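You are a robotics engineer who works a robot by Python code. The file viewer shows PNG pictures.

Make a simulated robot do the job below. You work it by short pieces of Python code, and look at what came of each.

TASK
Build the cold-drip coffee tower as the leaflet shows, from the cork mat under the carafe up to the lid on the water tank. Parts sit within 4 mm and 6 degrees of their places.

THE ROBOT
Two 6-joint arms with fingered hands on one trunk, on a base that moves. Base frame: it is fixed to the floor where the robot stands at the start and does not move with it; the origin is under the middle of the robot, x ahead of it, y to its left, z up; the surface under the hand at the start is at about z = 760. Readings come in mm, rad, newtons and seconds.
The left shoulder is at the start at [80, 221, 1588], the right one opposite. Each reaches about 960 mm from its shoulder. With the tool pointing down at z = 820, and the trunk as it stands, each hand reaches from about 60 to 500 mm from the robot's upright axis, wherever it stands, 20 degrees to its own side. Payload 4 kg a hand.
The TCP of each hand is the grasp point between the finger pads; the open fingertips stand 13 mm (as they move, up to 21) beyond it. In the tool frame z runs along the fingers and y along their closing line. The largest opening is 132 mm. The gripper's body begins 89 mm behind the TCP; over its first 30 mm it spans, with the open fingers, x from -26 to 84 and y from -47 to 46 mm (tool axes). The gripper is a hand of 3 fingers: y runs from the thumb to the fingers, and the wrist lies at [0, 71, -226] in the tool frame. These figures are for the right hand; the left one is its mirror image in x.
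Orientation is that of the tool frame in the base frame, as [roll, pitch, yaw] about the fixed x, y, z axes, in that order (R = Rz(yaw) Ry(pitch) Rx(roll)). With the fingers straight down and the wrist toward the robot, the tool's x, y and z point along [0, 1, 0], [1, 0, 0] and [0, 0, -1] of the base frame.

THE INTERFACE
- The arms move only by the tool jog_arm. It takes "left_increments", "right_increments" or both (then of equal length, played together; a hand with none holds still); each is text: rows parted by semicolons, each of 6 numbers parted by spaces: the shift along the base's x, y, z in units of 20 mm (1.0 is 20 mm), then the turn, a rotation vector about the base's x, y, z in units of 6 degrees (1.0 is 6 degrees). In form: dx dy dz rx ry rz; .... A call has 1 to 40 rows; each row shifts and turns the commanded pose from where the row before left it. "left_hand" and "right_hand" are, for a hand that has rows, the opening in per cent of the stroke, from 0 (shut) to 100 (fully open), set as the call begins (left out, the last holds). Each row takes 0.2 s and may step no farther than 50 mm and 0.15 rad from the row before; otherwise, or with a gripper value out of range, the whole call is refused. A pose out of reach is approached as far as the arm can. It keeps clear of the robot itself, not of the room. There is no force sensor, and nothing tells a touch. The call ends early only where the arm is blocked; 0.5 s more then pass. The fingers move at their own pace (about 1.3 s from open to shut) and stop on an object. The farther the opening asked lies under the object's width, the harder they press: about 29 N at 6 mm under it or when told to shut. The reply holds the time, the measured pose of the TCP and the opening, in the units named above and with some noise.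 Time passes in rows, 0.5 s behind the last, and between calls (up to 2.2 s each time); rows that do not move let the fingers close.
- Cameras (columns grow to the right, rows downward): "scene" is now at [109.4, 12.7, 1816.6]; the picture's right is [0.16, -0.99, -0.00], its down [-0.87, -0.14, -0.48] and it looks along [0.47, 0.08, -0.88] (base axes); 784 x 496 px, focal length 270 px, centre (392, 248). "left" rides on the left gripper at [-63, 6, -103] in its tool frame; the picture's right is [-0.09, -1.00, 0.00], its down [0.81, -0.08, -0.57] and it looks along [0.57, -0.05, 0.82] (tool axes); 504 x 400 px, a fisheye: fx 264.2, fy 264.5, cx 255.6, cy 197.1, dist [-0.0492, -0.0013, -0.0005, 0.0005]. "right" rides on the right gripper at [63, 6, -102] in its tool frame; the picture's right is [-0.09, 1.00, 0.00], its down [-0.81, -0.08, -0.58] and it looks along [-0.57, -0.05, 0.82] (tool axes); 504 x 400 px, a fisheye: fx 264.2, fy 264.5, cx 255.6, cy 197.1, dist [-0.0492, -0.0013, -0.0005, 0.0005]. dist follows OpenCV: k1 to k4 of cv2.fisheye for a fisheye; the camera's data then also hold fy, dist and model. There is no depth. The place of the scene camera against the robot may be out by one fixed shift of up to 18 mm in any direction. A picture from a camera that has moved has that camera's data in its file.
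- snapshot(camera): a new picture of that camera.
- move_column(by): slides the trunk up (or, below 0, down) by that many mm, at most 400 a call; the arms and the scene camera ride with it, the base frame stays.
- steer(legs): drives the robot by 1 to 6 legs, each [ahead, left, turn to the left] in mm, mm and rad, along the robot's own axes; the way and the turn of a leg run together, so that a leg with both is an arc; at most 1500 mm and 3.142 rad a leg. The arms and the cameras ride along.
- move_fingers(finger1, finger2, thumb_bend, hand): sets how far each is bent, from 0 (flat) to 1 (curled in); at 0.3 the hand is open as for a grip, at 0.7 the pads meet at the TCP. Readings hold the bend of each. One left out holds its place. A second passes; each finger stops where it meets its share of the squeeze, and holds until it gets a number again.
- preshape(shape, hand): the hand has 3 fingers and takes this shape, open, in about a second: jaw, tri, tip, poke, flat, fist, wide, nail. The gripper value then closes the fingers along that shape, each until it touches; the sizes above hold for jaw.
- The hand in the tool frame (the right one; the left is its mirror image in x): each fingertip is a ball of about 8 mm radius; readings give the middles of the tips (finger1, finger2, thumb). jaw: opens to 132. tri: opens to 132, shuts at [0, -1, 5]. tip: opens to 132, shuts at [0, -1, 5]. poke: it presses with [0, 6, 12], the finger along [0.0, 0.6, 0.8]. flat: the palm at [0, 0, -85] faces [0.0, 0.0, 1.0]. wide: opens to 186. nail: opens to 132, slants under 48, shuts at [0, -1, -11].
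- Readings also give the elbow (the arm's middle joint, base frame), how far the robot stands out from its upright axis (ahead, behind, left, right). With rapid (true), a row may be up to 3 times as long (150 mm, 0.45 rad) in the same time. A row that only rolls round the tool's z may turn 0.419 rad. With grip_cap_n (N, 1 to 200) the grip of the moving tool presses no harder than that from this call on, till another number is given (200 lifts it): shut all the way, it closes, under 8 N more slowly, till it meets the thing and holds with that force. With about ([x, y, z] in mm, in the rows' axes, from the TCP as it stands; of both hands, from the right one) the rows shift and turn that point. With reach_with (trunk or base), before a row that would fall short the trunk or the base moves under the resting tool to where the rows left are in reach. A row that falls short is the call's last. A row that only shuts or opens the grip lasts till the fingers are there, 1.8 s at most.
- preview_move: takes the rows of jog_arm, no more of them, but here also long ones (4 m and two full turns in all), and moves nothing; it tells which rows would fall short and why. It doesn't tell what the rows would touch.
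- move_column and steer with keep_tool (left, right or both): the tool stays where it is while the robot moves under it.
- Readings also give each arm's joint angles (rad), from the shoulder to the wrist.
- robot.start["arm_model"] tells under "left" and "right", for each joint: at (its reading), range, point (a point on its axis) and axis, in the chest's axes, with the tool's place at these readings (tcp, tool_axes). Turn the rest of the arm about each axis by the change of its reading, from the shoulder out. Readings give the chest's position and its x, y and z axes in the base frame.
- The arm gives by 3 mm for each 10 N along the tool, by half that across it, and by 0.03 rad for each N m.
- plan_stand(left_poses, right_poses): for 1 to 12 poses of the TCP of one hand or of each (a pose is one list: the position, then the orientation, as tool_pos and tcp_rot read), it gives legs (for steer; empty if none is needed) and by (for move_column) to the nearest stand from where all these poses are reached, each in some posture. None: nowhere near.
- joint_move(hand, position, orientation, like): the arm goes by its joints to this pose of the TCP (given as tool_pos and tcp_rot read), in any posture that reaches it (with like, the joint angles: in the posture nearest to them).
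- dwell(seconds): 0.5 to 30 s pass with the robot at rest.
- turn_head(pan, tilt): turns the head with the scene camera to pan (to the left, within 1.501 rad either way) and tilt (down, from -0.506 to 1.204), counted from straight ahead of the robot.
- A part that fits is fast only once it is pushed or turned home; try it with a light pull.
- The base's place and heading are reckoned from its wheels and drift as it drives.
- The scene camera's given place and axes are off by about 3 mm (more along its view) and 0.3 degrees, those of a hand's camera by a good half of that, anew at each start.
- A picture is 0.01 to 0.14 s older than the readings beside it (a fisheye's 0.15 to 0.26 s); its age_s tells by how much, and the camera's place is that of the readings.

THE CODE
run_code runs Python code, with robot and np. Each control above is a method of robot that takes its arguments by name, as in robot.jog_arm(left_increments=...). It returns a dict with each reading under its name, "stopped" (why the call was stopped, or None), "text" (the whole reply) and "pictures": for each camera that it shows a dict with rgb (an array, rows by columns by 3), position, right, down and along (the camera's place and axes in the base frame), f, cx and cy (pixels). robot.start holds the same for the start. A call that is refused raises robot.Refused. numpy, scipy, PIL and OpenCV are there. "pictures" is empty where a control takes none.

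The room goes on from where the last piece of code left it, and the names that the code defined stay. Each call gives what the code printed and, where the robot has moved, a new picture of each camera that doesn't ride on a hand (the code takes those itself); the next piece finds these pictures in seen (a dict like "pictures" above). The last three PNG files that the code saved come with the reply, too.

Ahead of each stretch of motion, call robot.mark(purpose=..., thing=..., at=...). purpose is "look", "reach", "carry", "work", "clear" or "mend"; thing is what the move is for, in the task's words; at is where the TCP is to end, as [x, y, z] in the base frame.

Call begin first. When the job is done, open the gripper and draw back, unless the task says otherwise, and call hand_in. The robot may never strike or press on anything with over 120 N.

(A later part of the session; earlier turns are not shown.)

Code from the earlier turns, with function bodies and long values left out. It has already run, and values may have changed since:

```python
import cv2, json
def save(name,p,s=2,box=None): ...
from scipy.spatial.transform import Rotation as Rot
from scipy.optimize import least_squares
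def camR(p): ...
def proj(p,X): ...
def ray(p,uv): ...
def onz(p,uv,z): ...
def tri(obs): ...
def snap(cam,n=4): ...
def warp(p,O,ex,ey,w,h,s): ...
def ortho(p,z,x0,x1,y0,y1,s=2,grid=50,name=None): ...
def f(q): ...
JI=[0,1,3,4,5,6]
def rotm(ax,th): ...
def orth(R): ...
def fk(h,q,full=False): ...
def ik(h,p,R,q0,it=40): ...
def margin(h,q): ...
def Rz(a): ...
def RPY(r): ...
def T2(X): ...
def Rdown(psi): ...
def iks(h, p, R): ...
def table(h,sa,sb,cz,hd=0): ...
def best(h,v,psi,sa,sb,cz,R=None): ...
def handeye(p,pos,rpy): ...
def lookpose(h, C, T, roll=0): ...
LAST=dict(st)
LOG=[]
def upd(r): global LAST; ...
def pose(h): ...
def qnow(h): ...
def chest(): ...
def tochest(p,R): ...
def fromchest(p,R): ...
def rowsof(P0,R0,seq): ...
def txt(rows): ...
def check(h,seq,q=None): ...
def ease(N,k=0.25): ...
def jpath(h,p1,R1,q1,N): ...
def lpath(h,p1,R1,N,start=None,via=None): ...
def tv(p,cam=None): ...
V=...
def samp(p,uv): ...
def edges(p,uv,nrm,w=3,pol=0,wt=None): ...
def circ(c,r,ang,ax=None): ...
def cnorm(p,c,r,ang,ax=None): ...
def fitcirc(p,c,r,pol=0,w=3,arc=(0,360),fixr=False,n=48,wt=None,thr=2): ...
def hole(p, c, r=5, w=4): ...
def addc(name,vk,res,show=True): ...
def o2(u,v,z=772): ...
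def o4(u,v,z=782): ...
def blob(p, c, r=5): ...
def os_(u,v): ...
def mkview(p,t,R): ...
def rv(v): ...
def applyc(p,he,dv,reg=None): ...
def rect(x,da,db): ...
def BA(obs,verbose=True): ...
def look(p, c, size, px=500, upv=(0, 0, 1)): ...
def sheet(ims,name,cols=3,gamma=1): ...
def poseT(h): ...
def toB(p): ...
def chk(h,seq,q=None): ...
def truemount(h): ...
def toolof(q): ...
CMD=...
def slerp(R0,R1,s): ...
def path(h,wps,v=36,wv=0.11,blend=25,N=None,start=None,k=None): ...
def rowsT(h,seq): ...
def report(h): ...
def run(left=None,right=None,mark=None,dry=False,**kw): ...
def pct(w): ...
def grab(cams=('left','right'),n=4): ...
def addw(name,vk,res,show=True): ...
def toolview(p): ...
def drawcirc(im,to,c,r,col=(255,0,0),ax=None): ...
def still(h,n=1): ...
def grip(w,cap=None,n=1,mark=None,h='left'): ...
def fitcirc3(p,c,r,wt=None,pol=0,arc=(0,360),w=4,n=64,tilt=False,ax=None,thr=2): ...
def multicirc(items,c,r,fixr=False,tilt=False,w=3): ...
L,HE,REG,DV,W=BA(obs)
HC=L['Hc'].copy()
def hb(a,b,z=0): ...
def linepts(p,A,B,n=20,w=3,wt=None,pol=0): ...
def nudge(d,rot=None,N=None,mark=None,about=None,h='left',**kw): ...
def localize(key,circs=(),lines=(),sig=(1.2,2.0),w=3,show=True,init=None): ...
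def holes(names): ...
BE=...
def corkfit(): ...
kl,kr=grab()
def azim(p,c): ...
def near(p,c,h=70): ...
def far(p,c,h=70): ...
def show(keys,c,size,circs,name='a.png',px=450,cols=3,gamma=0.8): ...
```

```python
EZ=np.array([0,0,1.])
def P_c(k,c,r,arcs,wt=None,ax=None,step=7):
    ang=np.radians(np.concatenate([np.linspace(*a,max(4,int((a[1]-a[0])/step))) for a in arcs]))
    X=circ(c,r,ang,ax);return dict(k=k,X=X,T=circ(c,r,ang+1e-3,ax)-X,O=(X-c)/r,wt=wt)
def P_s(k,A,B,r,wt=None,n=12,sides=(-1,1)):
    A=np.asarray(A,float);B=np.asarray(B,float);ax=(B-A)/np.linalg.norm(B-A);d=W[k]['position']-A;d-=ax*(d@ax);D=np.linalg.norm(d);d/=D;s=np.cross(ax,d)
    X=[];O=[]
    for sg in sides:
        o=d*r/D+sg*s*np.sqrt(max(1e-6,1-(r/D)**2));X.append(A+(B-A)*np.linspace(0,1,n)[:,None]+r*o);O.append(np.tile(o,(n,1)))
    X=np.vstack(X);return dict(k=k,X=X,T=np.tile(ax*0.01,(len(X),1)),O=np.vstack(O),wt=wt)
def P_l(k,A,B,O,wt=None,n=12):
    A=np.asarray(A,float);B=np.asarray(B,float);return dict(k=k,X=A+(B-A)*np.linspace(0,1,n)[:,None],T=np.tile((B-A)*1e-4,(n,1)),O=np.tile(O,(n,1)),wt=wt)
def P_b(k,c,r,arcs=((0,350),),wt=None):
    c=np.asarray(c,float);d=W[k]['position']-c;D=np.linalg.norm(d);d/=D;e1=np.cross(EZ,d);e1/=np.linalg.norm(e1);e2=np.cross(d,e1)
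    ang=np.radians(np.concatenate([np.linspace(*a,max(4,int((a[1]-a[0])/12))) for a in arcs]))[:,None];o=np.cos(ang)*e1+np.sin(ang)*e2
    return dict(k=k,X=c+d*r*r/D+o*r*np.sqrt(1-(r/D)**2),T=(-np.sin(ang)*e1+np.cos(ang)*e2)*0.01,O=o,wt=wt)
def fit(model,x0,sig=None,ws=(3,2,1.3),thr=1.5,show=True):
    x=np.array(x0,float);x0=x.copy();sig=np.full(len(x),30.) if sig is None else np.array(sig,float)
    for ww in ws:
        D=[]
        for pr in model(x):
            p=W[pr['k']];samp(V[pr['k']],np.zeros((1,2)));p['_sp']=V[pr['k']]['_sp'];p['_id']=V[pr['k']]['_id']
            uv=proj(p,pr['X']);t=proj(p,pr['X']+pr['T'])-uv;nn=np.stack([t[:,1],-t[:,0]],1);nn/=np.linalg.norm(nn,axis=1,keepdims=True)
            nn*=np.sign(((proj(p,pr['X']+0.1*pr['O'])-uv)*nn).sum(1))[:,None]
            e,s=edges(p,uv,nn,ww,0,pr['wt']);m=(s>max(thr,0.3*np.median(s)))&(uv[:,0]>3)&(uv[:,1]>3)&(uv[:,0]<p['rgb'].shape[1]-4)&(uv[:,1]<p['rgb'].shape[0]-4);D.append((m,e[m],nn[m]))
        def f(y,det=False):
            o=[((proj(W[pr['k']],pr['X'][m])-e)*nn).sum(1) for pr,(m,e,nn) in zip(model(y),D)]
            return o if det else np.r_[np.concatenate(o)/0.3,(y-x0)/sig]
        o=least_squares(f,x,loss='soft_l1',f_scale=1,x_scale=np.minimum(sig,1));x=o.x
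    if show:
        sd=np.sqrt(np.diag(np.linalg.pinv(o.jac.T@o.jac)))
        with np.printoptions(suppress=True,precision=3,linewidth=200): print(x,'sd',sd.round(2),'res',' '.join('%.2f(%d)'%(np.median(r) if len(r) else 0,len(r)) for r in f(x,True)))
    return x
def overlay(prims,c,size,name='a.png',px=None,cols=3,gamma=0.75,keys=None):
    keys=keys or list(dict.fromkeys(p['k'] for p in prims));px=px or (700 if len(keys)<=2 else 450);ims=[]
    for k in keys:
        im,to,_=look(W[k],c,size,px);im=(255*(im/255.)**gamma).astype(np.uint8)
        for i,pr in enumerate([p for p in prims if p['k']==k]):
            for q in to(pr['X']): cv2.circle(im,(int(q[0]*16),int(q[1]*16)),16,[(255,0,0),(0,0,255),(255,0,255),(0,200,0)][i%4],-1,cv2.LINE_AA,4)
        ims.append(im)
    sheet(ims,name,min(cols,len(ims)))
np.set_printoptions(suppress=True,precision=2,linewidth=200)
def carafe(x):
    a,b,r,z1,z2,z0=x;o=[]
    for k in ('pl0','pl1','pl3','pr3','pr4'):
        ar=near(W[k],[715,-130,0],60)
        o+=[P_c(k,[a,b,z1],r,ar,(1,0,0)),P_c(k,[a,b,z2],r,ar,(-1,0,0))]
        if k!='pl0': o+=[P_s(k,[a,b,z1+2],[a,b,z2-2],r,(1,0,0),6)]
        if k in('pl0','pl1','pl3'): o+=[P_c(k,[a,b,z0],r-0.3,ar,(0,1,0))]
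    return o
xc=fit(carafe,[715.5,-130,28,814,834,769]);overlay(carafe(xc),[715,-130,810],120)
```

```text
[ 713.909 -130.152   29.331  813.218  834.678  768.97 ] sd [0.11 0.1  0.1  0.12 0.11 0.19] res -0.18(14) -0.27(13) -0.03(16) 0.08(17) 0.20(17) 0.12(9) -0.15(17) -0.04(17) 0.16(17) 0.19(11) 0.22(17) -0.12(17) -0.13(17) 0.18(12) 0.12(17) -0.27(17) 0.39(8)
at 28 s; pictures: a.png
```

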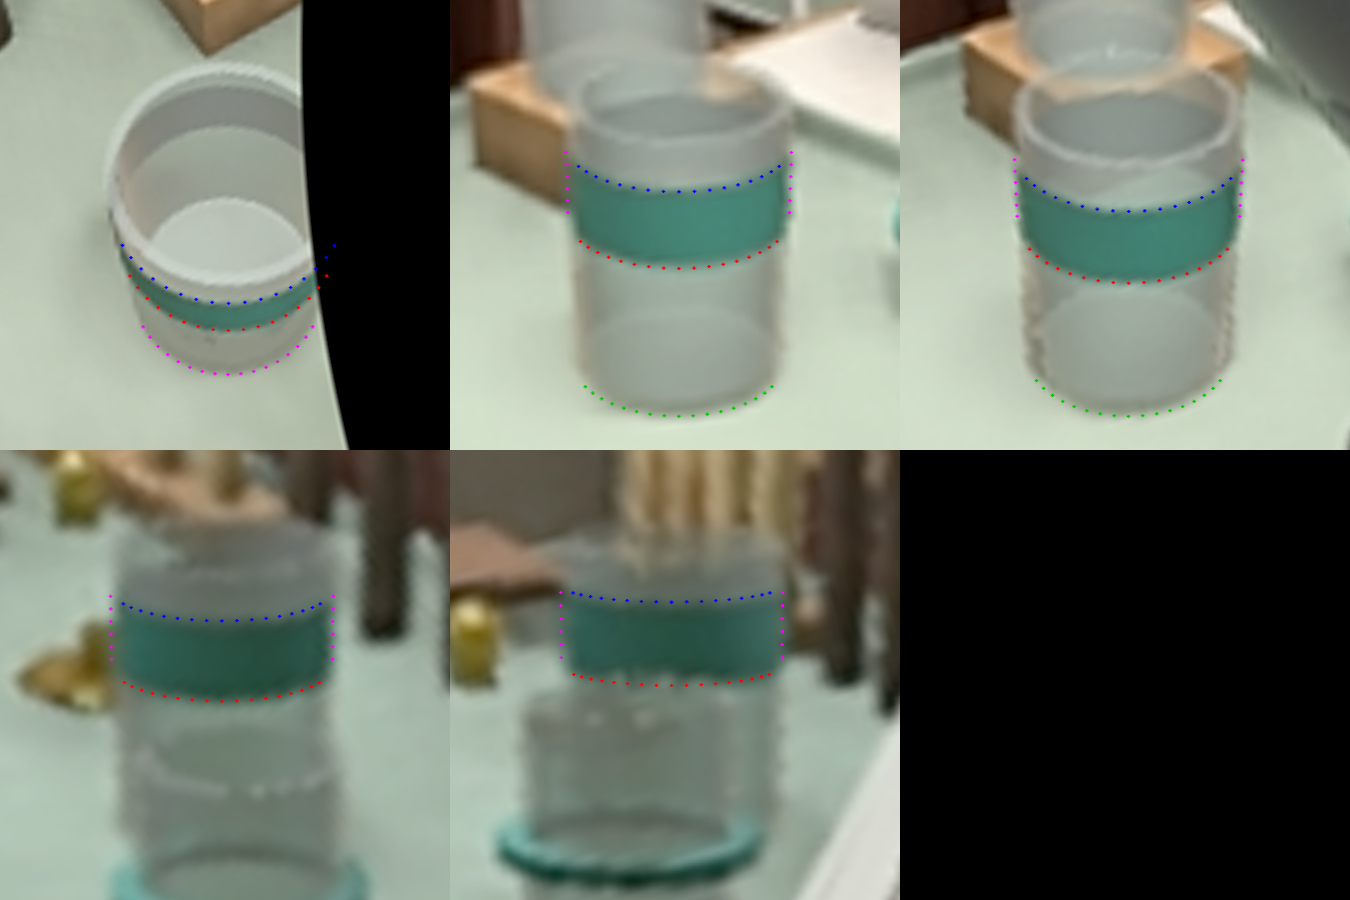

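```python
ERR=np.array([-1.3,-0.5,0.2])
p0,R0=CMD['left'];Rc=Rdown(np.radians(-145));g=np.array([713.9,-130.2,832])-ERR
s=path('left',[(p0+[0,0,95],R0),(g+[0,0,68],Rc),(g,Rc)],blend=35)
print(np.round([p for p,R in s]))
run(s,mark=('reach','carafe'),left_hand=pct(84))
grip(0,cap=15);print(LAST['left_fingertips'])
kl,=grab(('left',));save('l.png',V[kl],2.5)
```

```text
[[ 555. -462.  808.]
 [ 555. -462.  827.]
 [ 555. -462.  858.]
 [ 558. -455.  885.]
 [ 569. -433.  896.]
 [ 584. -402.  896.]
 [ 599. -371.  897.]
 [ 614. -339.  897.]
 [ 629. -308.  897.]
 [ 644. -277.  898.]
 [ 659. -245.  898.]
 [ 674. -214.  899.]
 [ 690. -183.  899.]
 [ 704. -152.  899.]
 [ 713. -134.  885.]
 [ 715. -130.  858.]
 [ 715. -130.  839.]
 [ 715. -130.  832.]]
left t=32.1 cmd [ 715.2 -129.7  831.8] meas-cmd [-1.4 -0.6 -1. ] rot [ 23.4 -28.3  -6.7] w 87.5 cz 1376.1
left t=35.9 cmd [ 715.2 -129.7  831.8] meas-cmd [-0.1 -2.3 -1.5] rot [2.9 2.8 0.4] w 0.6 cz 1378.8
[[-11.8, 5.8, 3.4], [11.6, 5.7, 3.9], [-0.1, -6.7, 2.4]]
['pl11']
at 36 s; pictures: scene, l.png
```

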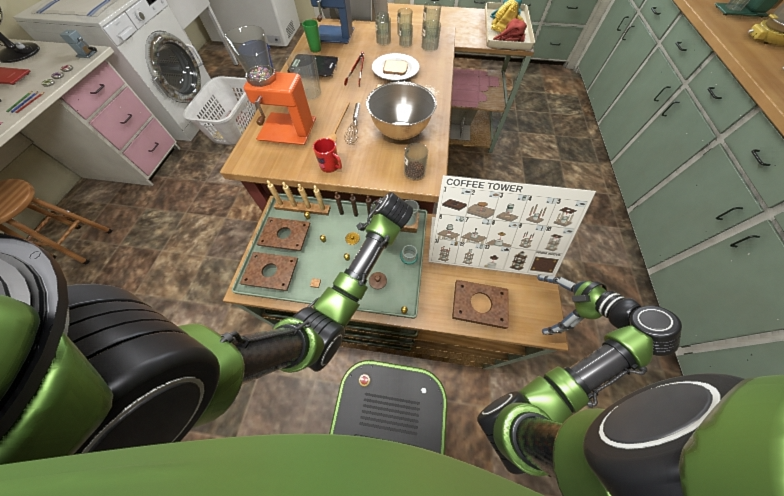

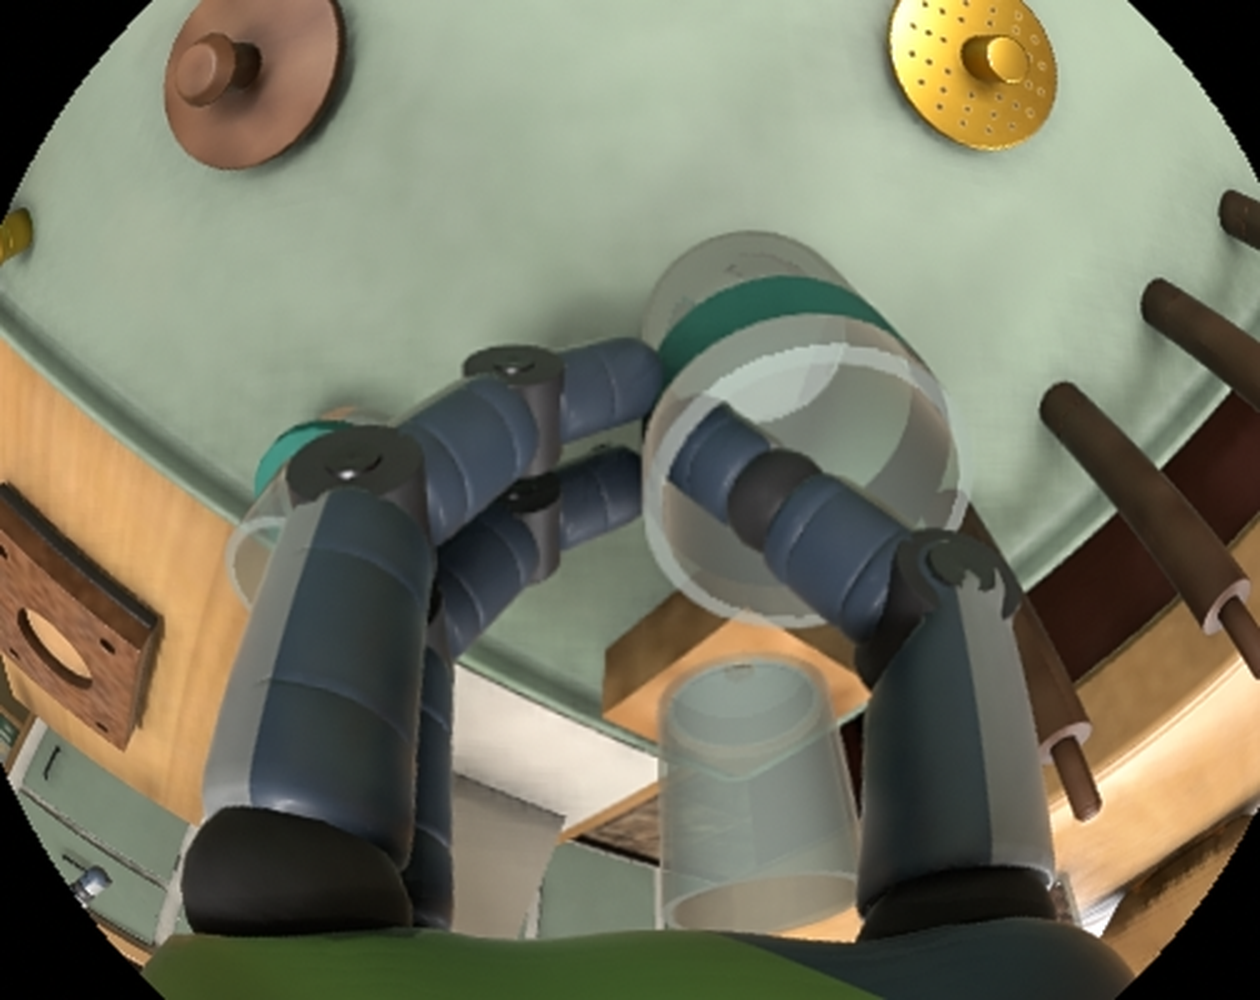

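```python
print(LOG[-2]['text'])
kr,ks=grab(('right','scene'))
L['lid']=np.array([578,-128,778.])
localize(kl,[(L['gold'],25.5,(-1,0,1))]+[(L['Hc'],33,(1,0,0),[(20,160)])],[BE['left'],BE['front']])
localize(kr,holes(['H1','H2','H3','H4']),[BE['front'],BE['back'],BE['right']])
def carafe2(x,ks):
    a,b,z,ta,tb=x;ax=np.array([ta,tb,1]);c=np.array([a,b,z]);o=[]
    for k in ks:
        ar=near(W[k],c,50)
        o+=[P_c(k,c+44.25*ax,29.3,ar,(1,0,0),ax),P_c(k,c+65.7*ax,29.3,ar,(-1,0,0),ax)]
        if k[1]=='l': o+=[P_c(k,c,29,ar,(0,1,0),ax),P_c(k,c+80*ax,29,far(W[k],c,50),None,ax)]
        else: o+=[P_s(k,c+46*ax,c+64*ax,29.3,(1,0,0),6,sides=(1,))]
    return o
x=fit(lambda x:carafe2(x,[kl]),[738,-113,769,0,0],sig=[10,10,2,.05,.05],ws=(8,4,2,1.3));overlay(carafe2(x,[kl,kr]),[735,-115,815],170)
sheet([look(W[k],[760,-90,815],330,700)[0] for k in ('ps3',ks)],'b.png',2)
print(toolof(W[kl])[0]-CMD['left'][0])
```

```text
time: 32.1
left_tool_pos: [712.3, 138.5, 830.8]
left_tcp_rot: [-3.105, 0.003, -0.594]
left_width: 87.5
left_shape: jaw
left_bend: [0.44, 0.44, 0.43]
left_fingertips: [[-12.3, 50.7, 5.1], [12.3, 51.9, 4.6], [-0.5, -52.1, 4.3]]
left_joint angles: [-0.375, 0.195, 0.0, 1.595, -0.604, -1.363, -2.171]
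left_elbow: [324.0, 71.9, 1016.5]
right_tool_pos: [734.8, -377.7, 863.7]
right_tcp_rot: [-2.928, 0.429, -0.98]
right_width: 132.0
right_shape: jaw
right_bend: [0.3, 0.3, 0.3]
right_fingertips: [[11.5, 73.8, 5.2], [-11.9, 74.1, 5.7], [0.1, -75.0, 4.0]]
right_joint angles: [0.894, -0.066, 0.0, 1.899, 0.963, -1.592, 2.393]
right_elbow: [389.0, -343.4, 997.7]
left joints allow a turn about the tool's z of: [0.698, -1.047]
trunk travel left (down, up): [-630.0, 210.0]
robot x, y, heading: [219.9, -160.7, 0.378]
stands out: [634.0, 290.0, 312.0, 563.0]
chest position: [224.3, -163.8, 1376.1]
chest axes: [[0.9299, 0.3677, -0.0009], [-0.3677, 0.9299, 0.0014], [0.0014, -0.001, 1.0]]
head pan, tilt: [0.161, 1.068]
['pr12', 'ps12']
pl11 dv [ 1.8  1.6 -0.3 -5.8  0.8 -2.9] res [0.18, 0.96, 0.08]
pr12 dv [-0.1 -0.6 -0.7 -0.8  0.8  3.1] res [0.07, 0.08, 0.1, 0.07, 0.04, 0.14, 0.2]
[ 738.022 -112.904  764.997    0.01     0.006] sd [0.1  0.13 0.14 0.   0.  ] res -0.11(12) 0.11(14) 0.09(13) 0.06(8)
[ 0.35 -0.32 -2.83]
at 36 s; pictures: a.png, b.png
```

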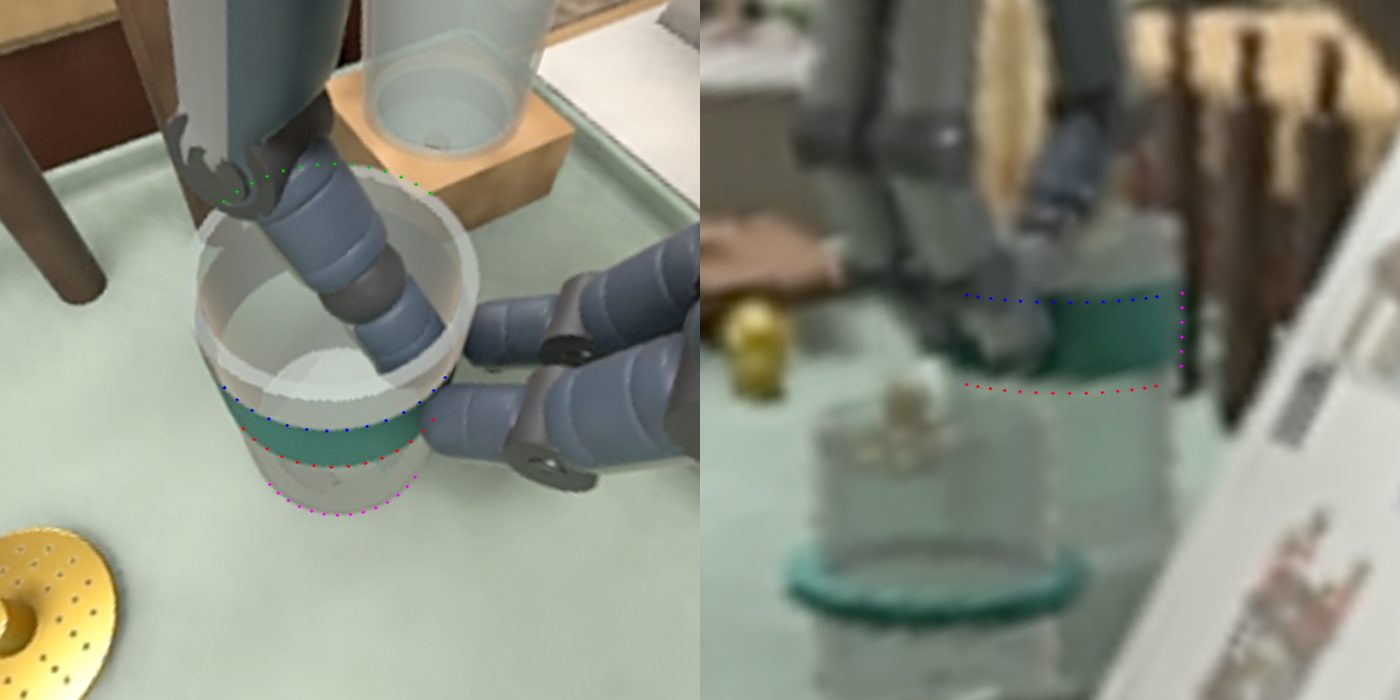

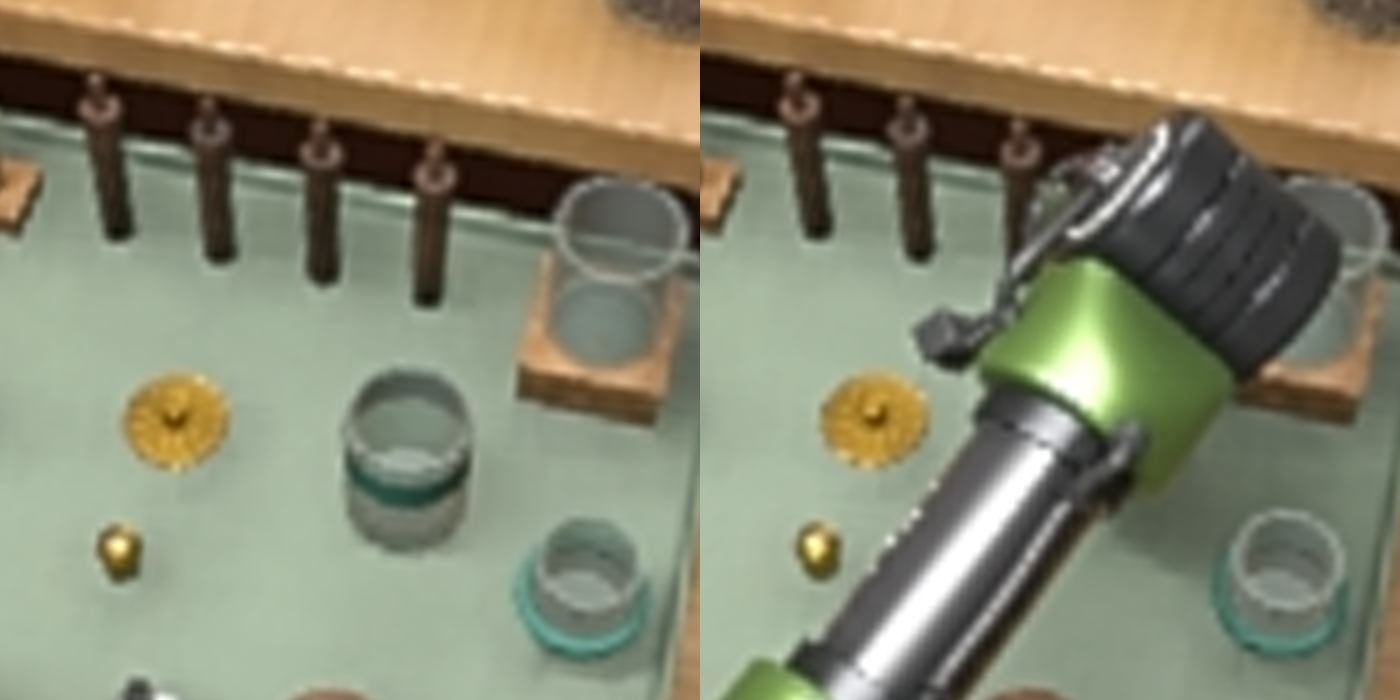

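```python
for l in LOG[-6:]:
    q=np.array(l['left_joint angles'])[JI];p,R=fk('left',q);C=orth(np.array(l['chest axes']).T);p=C@p+l['chest position'];R=C@R
    print(l['time'],q,'fk-read',p-l['left_tool_pos'],Rot.from_matrix(R@RPY(l['left_tcp_rot']).T).as_rotvec()*1000,l['left_width'],l['left_bend'])
with np.printoptions(precision=3):
    print(np.array(LOG[-2]['left_joint angles'])-LOG[-1]['left_joint angles'])
    m,Q=chk('left',s,q=np.array(LOG[-3]['left_joint angles'])[JI]);print(np.diff(Q,axis=0)/0.2)
print(LAST['text'])
```

```text
24.4 [-1.07  0.39  1.26 -0.63 -1.34 -1.99] fk-read [-2.16 -2.69  0.1 ] [-1.49 -2.8   0.56] 55.3 [0.54, 0.53, 0.53]
25.3 [-1.06  0.39  1.24 -0.63 -1.32 -1.98] fk-read [-3.51 -1.66  0.59] [ 4.89 -3.   -0.8 ] 55.3 [0.54, 0.53, 0.53]
25.8 [-1.06  0.39  1.24 -0.63 -1.32 -1.98] fk-read [-3.34 -1.58  0.6 ] [ 5.64 -1.94  0.99] 55.3 [0.54, 0.53, 0.53]
27.8 [-1.06  0.39  1.24 -0.63 -1.32 -1.98] fk-read [-2.74 -2.38  3.03] [ 1.24 -3.59  1.39] 69.8 [0.49, 0.48, 0.49]
32.1 [-0.38  0.2   1.59 -0.6  -1.36 -2.17] fk-read [-2.53 -2.48  1.16] [ 2.37 -4.22 -0.61] 87.5 [0.44, 0.44, 0.43]
35.9 [-0.36  0.21  1.58 -0.57 -1.38 -2.18] fk-read [-5.   -1.65  2.26] [-0.83 -1.31  0.66] 0.6 [0.71, 0.71, 0.72]
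[-0.014 -0.014  0.     0.014 -0.035  0.021  0.012]
[[ 0.    -0.002  0.281  0.037 -0.227 -0.167]
 [ 0.001  0.027  0.406  0.042 -0.354 -0.253]
 [ 0.06  -0.003  0.406  0.043 -0.299 -0.278]
 [ 0.186 -0.107  0.318 -0.016 -0.209 -0.07 ]
 [ 0.283 -0.182  0.279  0.005 -0.074 -0.064]
 [ 0.301 -0.157  0.235  0.011 -0.049 -0.067]
 [ 0.317 -0.131  0.193  0.017 -0.028 -0.07 ]
 [ 0.332 -0.103  0.151  0.023 -0.008 -0.073]
 [ 0.344 -0.074  0.109  0.028  0.008 -0.075]
 [ 0.353 -0.044  0.067  0.032  0.023 -0.076]
 [ 0.359 -0.014  0.024  0.035  0.035 -0.074]
 [ 0.361  0.018 -0.019  0.036  0.045 -0.069]
 [ 0.349  0.045 -0.071  0.032  0.059 -0.047]
 [ 0.209 -0.003 -0.205  0.003  0.186  0.094]
 [ 0.047 -0.07  -0.296 -0.001  0.333  0.157]
 [-0.    -0.039 -0.228 -0.023  0.226  0.144]
 [-0.    -0.012 -0.094 -0.011  0.09   0.058]]
time: 35.9
left_tool_pos: [714.1, 137.4, 830.3]
left_tcp_rot: [3.141, 0.004, -0.587]
left_width: 0.6
left_shape: jaw
left_bend: [0.71, 0.71, 0.72]
left_fingertips: [[-11.8, 5.8, 3.4], [11.6, 5.7, 3.9], [-0.1, -6.7, 2.4]]
left_joint angles: [-0.361, 0.209, 0.0, 1.581, -0.569, -1.384, -2.183]
left_elbow: [331.5, 75.4, 1019.6]
right_tool_pos: [736.0, -376.6, 865.4]
right_tcp_rot: [-2.927, 0.427, -0.98]
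right_width: 132.0
right_shape: jaw
right_bend: [0.3, 0.3, 0.3]
right_fingertips: [[11.5, 73.8, 5.2], [-11.9, 74.1, 5.7], [0.1, -75.0, 4.0]]
right_joint angles: [0.897, -0.066, 0.0, 1.899, 0.965, -1.595, 2.393]
right_elbow: [389.0, -343.4, 997.7]
left joints allow a turn about the tool's z of: [0.698, -1.047]
trunk travel left (down, up): [-630.0, 210.0]
robot x, y, heading: [220.0, -160.5, 0.378]
stands out: [618.0, 290.0, 312.0, 563.0]
chest position: [224.8, -162.8, 1378.8]
chest axes: [[0.9301, 0.3674, -0.002], [-0.3674, 0.9301, 0.0007], [0.0021, 0.0001, 1.0]]
head pan, tilt: [0.161, 1.068]
at 36 s; pictures: none, as the robot has not moved
```

```python
p0,R0=CMD['left']
run(still('left',2)+path('left',[(p0+[0,0,46],R0)],N=4),mark=('mend','carafe'),left_hand=pct(18))
kl,=grab(('left',))
W[kl]=applyc(V[kl],HE['left'],np.zeros(6));save('l.png',V[kl],2)
```

```text
left t=38.5 cmd [ 715.2 -129.7  877.8] meas-cmd [-1.6 -2.1 -0.3] rot [-0.1  1.9 -0.6] w 20.3 cz 1378.8
['pl13']
at 39 s; pictures: scene, l.png
```

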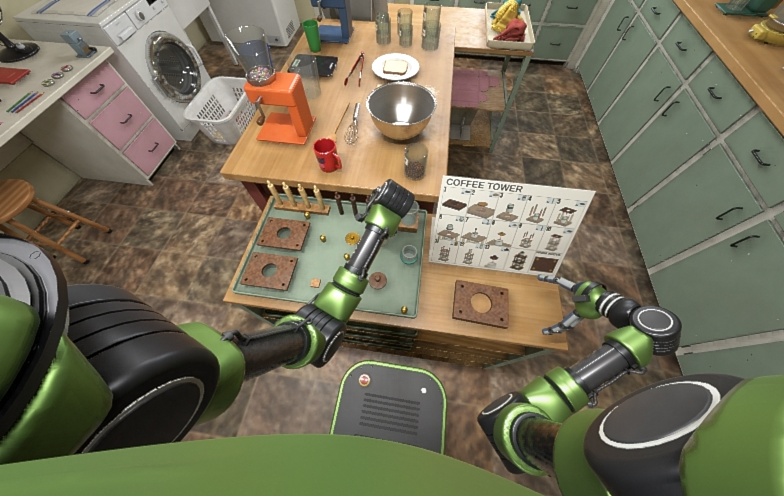

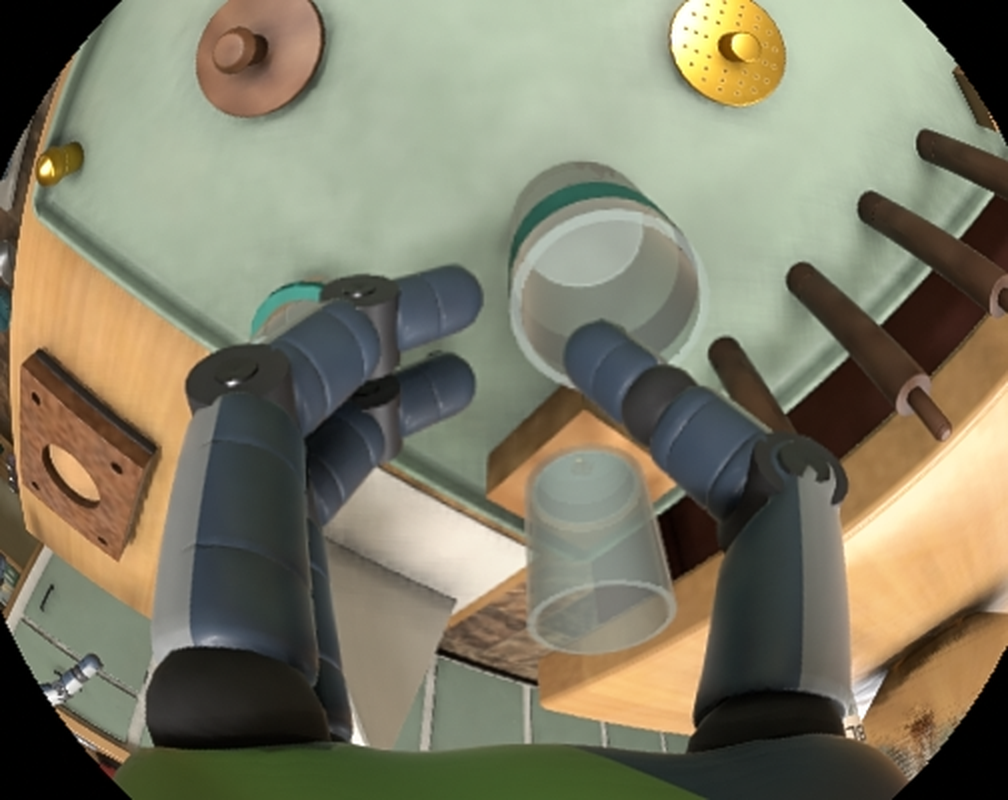

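```python
def settle(s,n=2): return list(s)+[s[-1]]*n
Rc=Rdown(np.radians(-125));ERR=np.array([-1.3,-1.2,0])
run(settle(path('left',[(np.array([737,-113.5,876])-ERR,Rc)],N=5)),mark=('mend','carafe'),left_hand=pct(82))
kl,kr=grab()
localize(kr,holes(['H1','H2','H3','H4']),[BE['front'],BE['back'],BE['right']])
def carafeL(x,k):
    a,b,z=x[:3];c=np.array([a,b,z]);ar=near(W[k],c,50);ax=np.array([x[3],x[4],1]) if len(x)>3 else EZ
    return [P_c(k,c+44.25*ax,29.3,ar,(1,0,0),ax),P_c(k,c+65.7*ax,29.3,ar,(-1,0,0),ax),P_c(k,c+80*ax,29,far(W[k],c,80),None,ax)]
x=fit(lambda x:carafeL(x,kl),[737,-113.5,769],sig=[10,10,2],ws=(5,3,1.3));overlay(carafeL(x,kl),[735,-115,830],200,px=900)
pe,Re=toolof(W[kl]);print('in tool',Re.T@(x-pe),pe-CMD['left'][0])
```

```text
left t=40.1 cmd [ 738.3 -112.3  876. ] meas-cmd [-1.3 -0.5 -0.4] rot [1.1 0.5 5.3] w 82.8 cz 1378.8
['pl14', 'pr14']
pr14 dv [ 0.1 -0.7 -0.6 -1.   0.8  2.5] res [0.07, 0.08, 0.11, 0.11, 0.1, 0.09, 0.22]
[ 736.314 -115.057  766.485] sd [0.06 0.06 0.15] res -0.04(14) 0.04(14) -0.03(22)
in tool [  0.44   1.66 108.43] [-1.2  -1.1  -1.08]
at 40 s; pictures: scene, a.png
```

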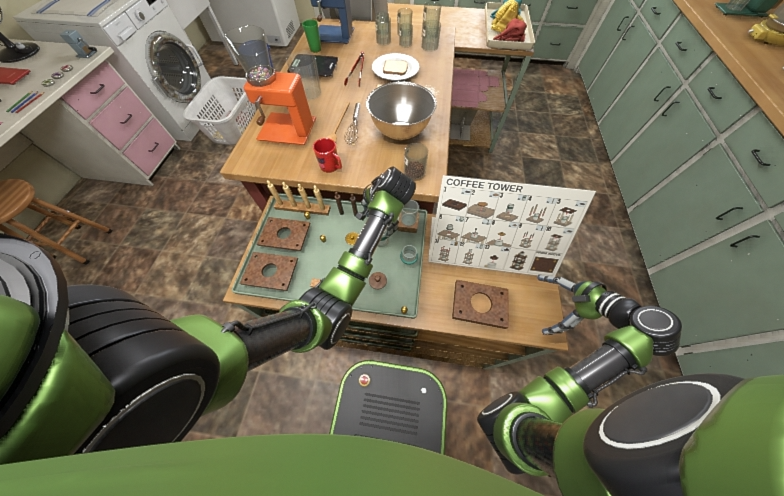

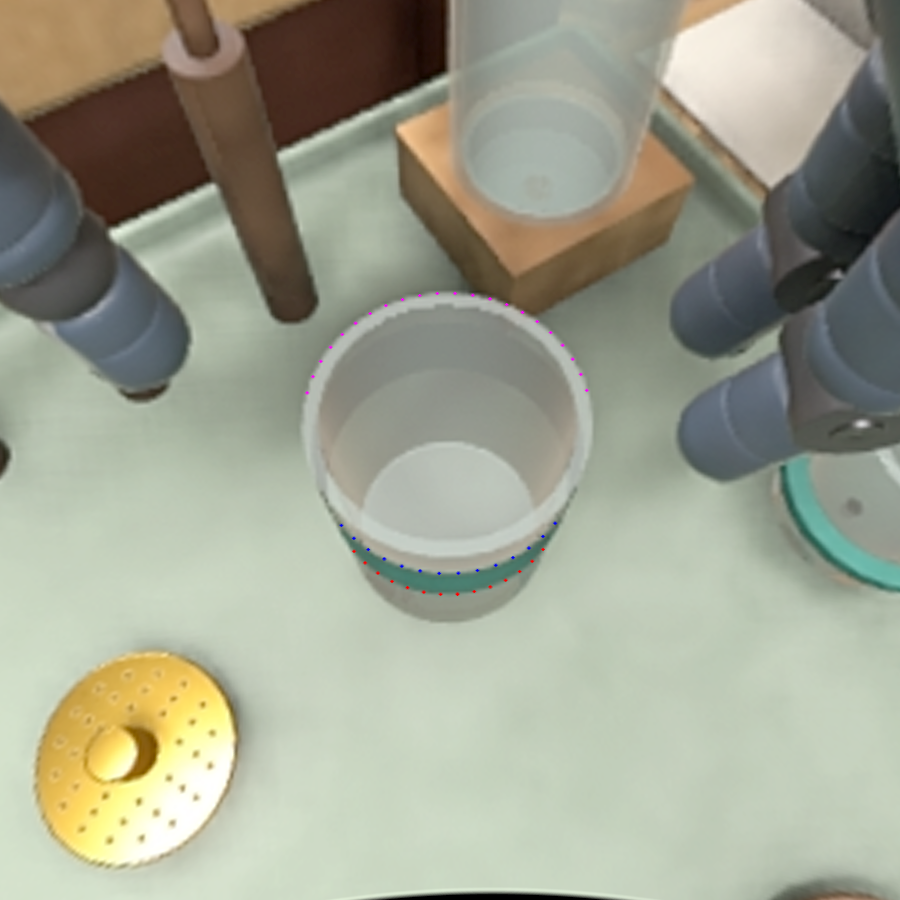

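```python
d=x[:3]-pe;d[2]=-44
run(settle(path('left',[(CMD['left'][0]+d,Rc)],N=4),1),mark=('reach','carafe'))
k0,=grab(('left',));p,R=poseT('left')
assert Rot.from_matrix(R@Rc.T).magnitude()<0.015
grip(47,cap=12);print(LAST['left_fingertips'])
kl,=grab(('left',))
sheet([look(W[k],[736,-115,820],150,700)[0] for k in (k0,kl)],'a.png',2)
```

```text
left t=41.4 cmd [ 737.5 -114.   832. ] meas-cmd [-1.7 -0.7 -0.4] rot [ 2.7 -0.7  5.3] w 82.9 cz 1378.8
['pl15']
left t=42.9 cmd [ 737.5 -114.   832. ] meas-cmd [-1.7 -0.7 -0.6] rot [ 2.7 -0.7  5.3] w 51.4 cz 1378.8
[[-11.8, 34.1, 5.0], [12.2, 33.8, 5.1], [0.0, -32.6, 3.1]]
['pl16']
at 43 s; pictures: scene, a.png
```

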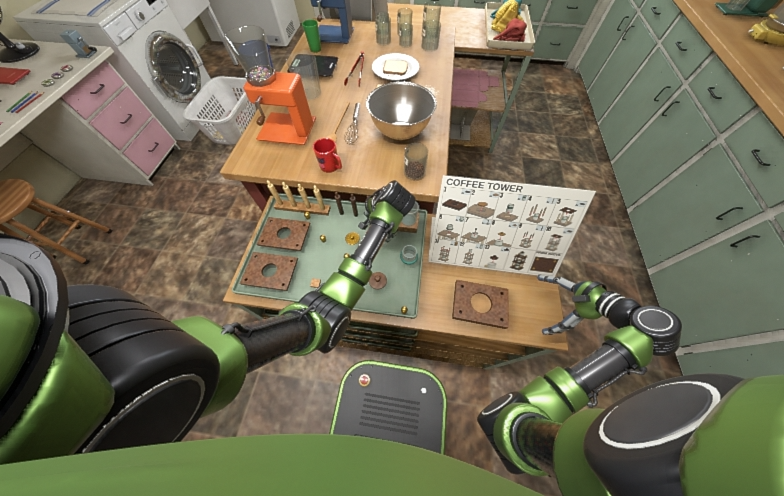

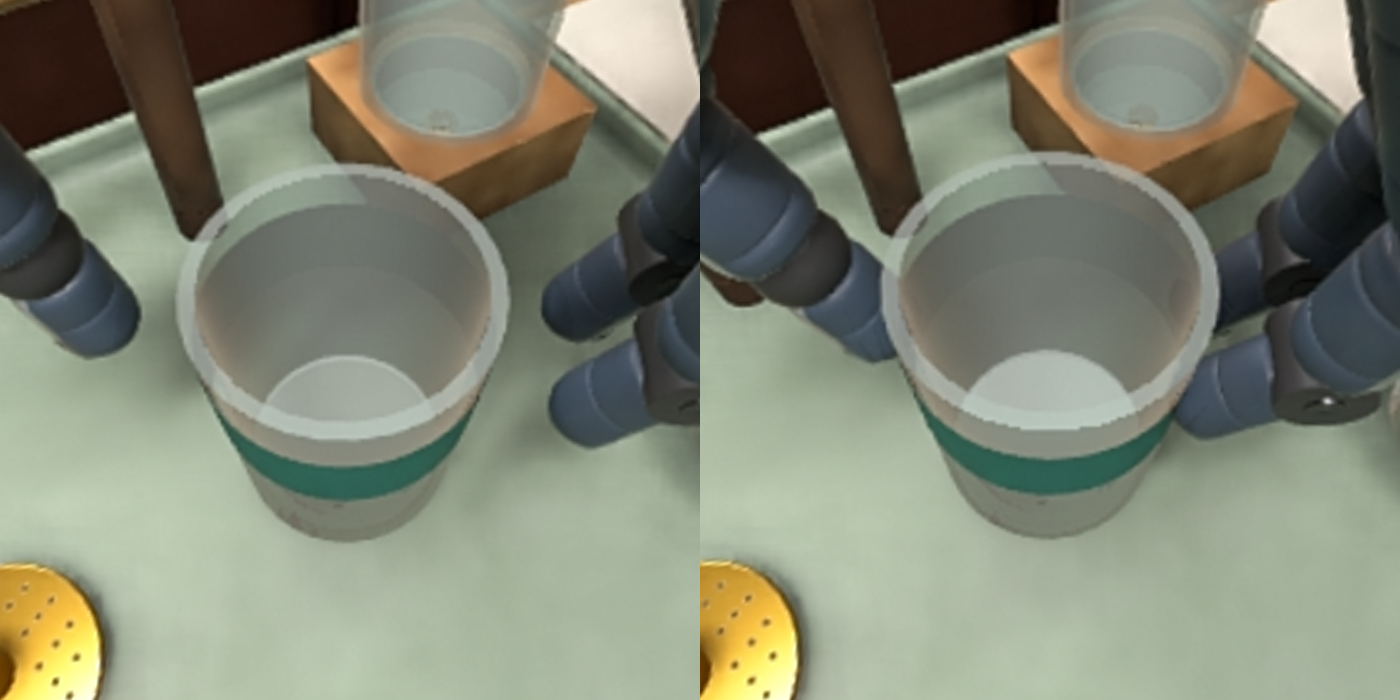

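```python
p0,R0=CMD['left'];RB=Rdown(np.radians(-178));e=np.array([554.8,-463,870.])
s=path('left',[(p0+[0,0,95],R0),(0.45*p0+0.55*e+[0,0,72],slerp(R0,RB,0.55)),(e,RB)],blend=25)
print(np.round([p for p,R in s[-5:]]))
run(s,mark=('carry','carafe'))
k0,=grab(('left',),1)
upd(robot.dwell(seconds=0.5));report('left')
kl,kr=grab()
for k,w in ((k0,12),(kl,4)):
    localize(k,holes(['H1','H4']),[BE['left'],(hb(-62,20),hb(-62,75)),(hb(62,20),hb(62,75)),BE['right']],w=w,sig=(8,8) if k==k0 else (1.2,2));pe,Re=toolof(W[k]);print(pe-CMD['left'][0],Rot.from_matrix(Re@RB.T).as_rotvec()*1000)
localize(kr,holes(['H2','H3']),[BE['front'],BE['back'],BE['right']])
save('l.png',V[kl],2)
def carafeLR(x,kl,kr):
    a,b,z,ta,tb=x;ax=np.array([ta,tb,1]);c=np.array([a,b,z]);ar=near(W[kr],c,45)
    return carafeL(x,kl)+[P_c(kl,c,29,near(W[kl],c,50),None,ax),P_c(kr,c+44.25*ax,29.3,ar,(1,0,0),ax),P_c(kr,c+65.7*ax,29.3,ar,(-1,0,0),ax),P_s(kr,c+5*ax,c+40*ax,29,None,8)]
x=fit(lambda x:carafeLR(x,kl,kr),[*(pe+Re@[0.5,0.5,64]),0,0],sig=[5,5,3,.03,.03],ws=(4,2,1.3));overlay(carafeLR(x,kl,kr),[553,-465,830],160);print(x[:3]-HC,x[3:]*1000)
```

```text
[[ 596. -385.  897.]
 [ 580. -414.  887.]
 [ 567. -440.  878.]
 [ 558. -457.  872.]
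 [ 555. -463.  870.]]
left t=46.8 cmd [ 554.8 -463.   870. ] meas-cmd [-1.1 -0.   0.1] rot [ 2.1 -1.5  0.3] w 50.9 cz 1378.4
['pl17']
left t=47.3 cmd [ 554.8 -463.   870. ] meas-cmd [-1.4 -0.3  0. ] rot [ 0.1 -3.6  0.3] w 50.9 cz 1378.4
['pl18', 'pr18']
pl17 dv [-0.8  4.6 -0.6 -2.1 -3.9  8.3] res [0.07, 0.15, 0.16, 0.23, 0.17]
[-1.09  2.23 -1.07] [ 2.15 -5.21  9.4 ]
pl18 dv [-0.7  0.9 -1.1  0.2 -0.1 -1.9] res [0.2, 0.06, 0.22, 0.16, 0.11]
[-2.29 -1.62 -1.92] [ 2.45 -1.85 -1.3 ]
pr18 dv [ 0.1 -0.7 -0.5 -0.8  0.7  3. ] res [0.1, 0.13, 0.1, 0.11, 0.14]
[ 551.938 -464.473  806.899   -0.006   -0.005] sd [0.1  0.08 0.08 0.   0.  ] res -0.11(14) 0.10(14) 1.90(4) -0.00(13) -0.17(12) 0.27(12) -0.01(15)
[-1.19  0.26 19.95] [-5.62 -4.52]
at 47 s; pictures: scene, l.png, a.png
```

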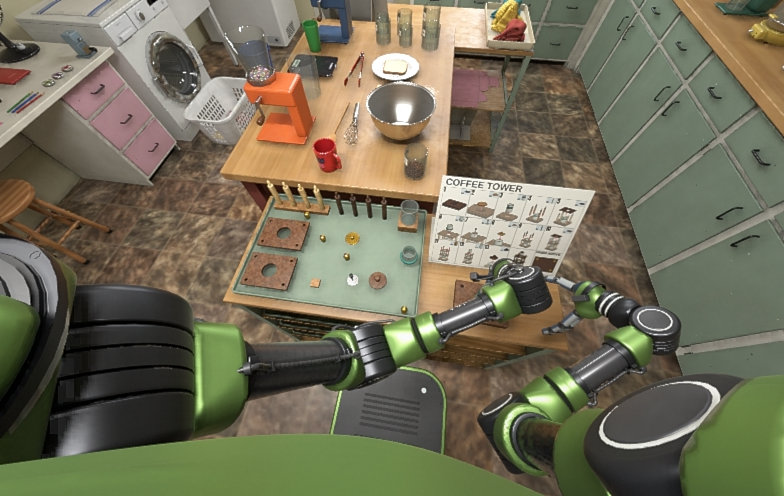

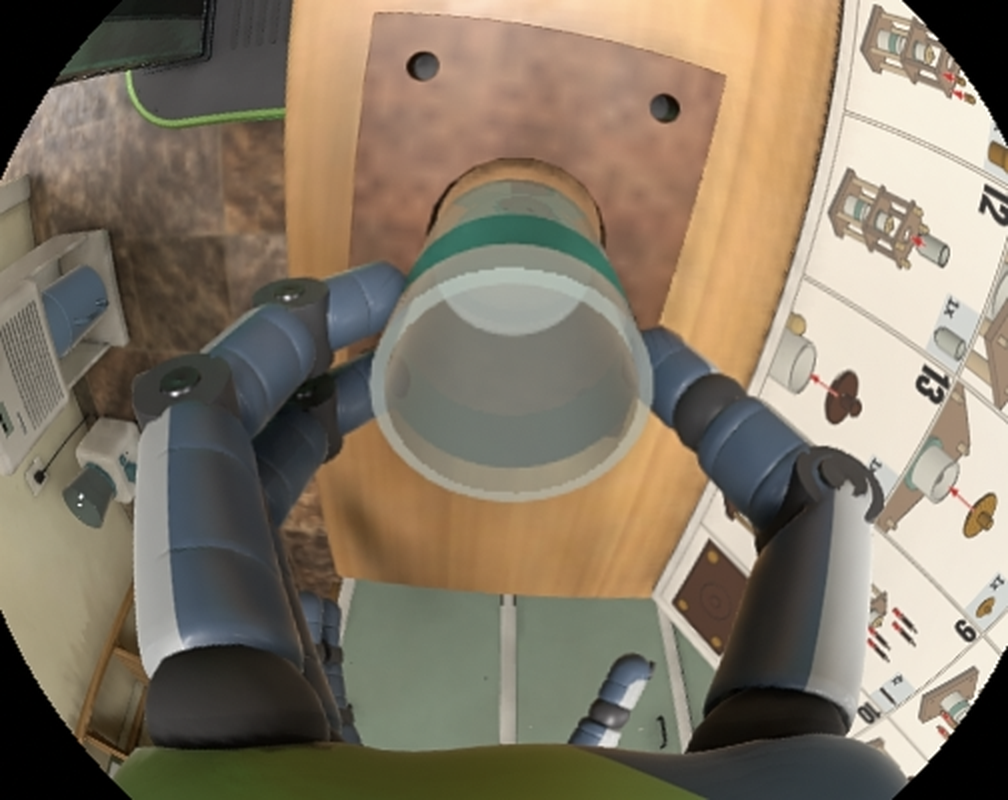

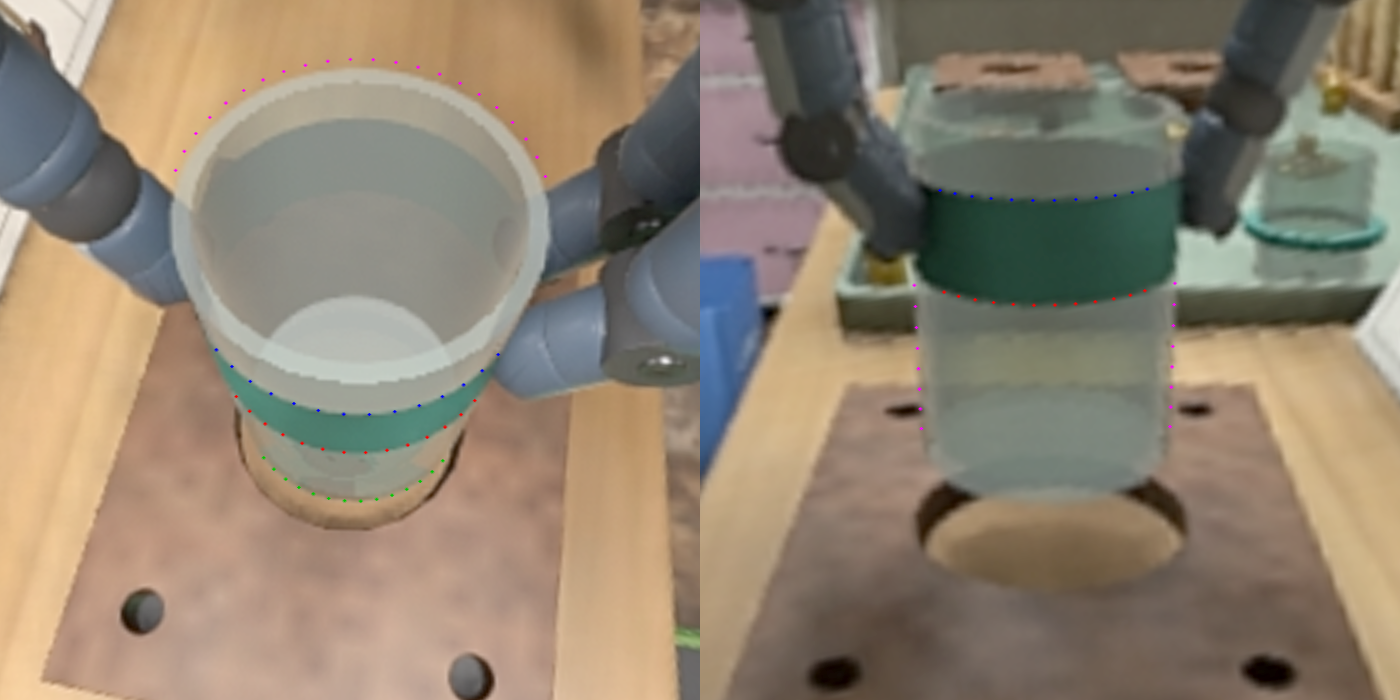

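```python
run(settle(path('left',[(CMD['left'][0]+[1.2,-0.2,-29.0],RB)],N=5),1),mark=('carry','carafe'))
grip(74,mark=('clear','carafe'))
kl,kr=grab()
localize(kr,holes(['H2','H3']),[BE['front'],BE['back'],BE['right']]);localize(kl,holes(['H1','H4']),[BE['left'],(hb(-62,20),hb(-62,75)),(hb(62,20),hb(62,75)),BE['right']])
def carafeL(x,k):
    a,b,z=x[:3];c=np.array([a,b,z]);ar=near(W[k],c,50);ax=np.array([x[3],x[4],1]) if len(x)>3 else EZ
    return [P_c(k,c+44.25*ax,29.3,ar,(1,0,0),ax),P_c(k,c+65.7*ax,29.3,ar,(-1,0,0),ax)]
x=fit(lambda x:carafeLR(x,kl,kr),[*hb(0,0,-9),0,0],sig=[5,5,3,.03,.03],ws=(4,2,1.3));overlay(carafeLR(x,kl,kr),[553,-465,820],160);print(x[:3]-HC,x[3:]*1000)
LP=[np.array([832.,b]) for b in (123,178,234,289)];DP=[np.array([829.,b]) for b in (-108,-53,2,57)]
show(['pl0','pl1','pl3','pl4','ps3','pr3'],[832,200,850],260,[([*c,z],r) for c in LP for z,r in ((784,9),(884,9),(905,4))],'b.png')
```

```text
left t=48.7 cmd [ 556.  -463.2  841. ] meas-cmd [-0.5 -2.1  0.5] rot [ 0.  -0.6  1.3] w 50.9 cz 1378.4
left t=49.9 cmd [ 556.  -463.2  841. ] meas-cmd [-1.4 -1.5  0. ] rot [ 2.  -0.5  1.3] w 72.5 cz 1378.2
['pl19', 'pr19']
pr19 dv [-0.1 -0.9 -0.7 -0.4  0.3  1.7] res [0.11, 0.09, 0.09, 0.09, 0.17]
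pl19 dv [-0.5 -0.1 -1.6  0.5  0.1 -2.3] res [0.18, 0.07, 0.13, 0.09, 0.12, 0.15]
[ 554.096 -464.643  780.183    0.001    0.001] sd [0.1  0.08 0.07 0.   0.  ] res -0.18(14) 0.06(14) 0.06(13) -0.07(12) 0.10(12) -0.16(15)
[ 0.97  0.09 -6.76] [1.09 1.29]
at 50 s; pictures: scene, a.png, b.png
```

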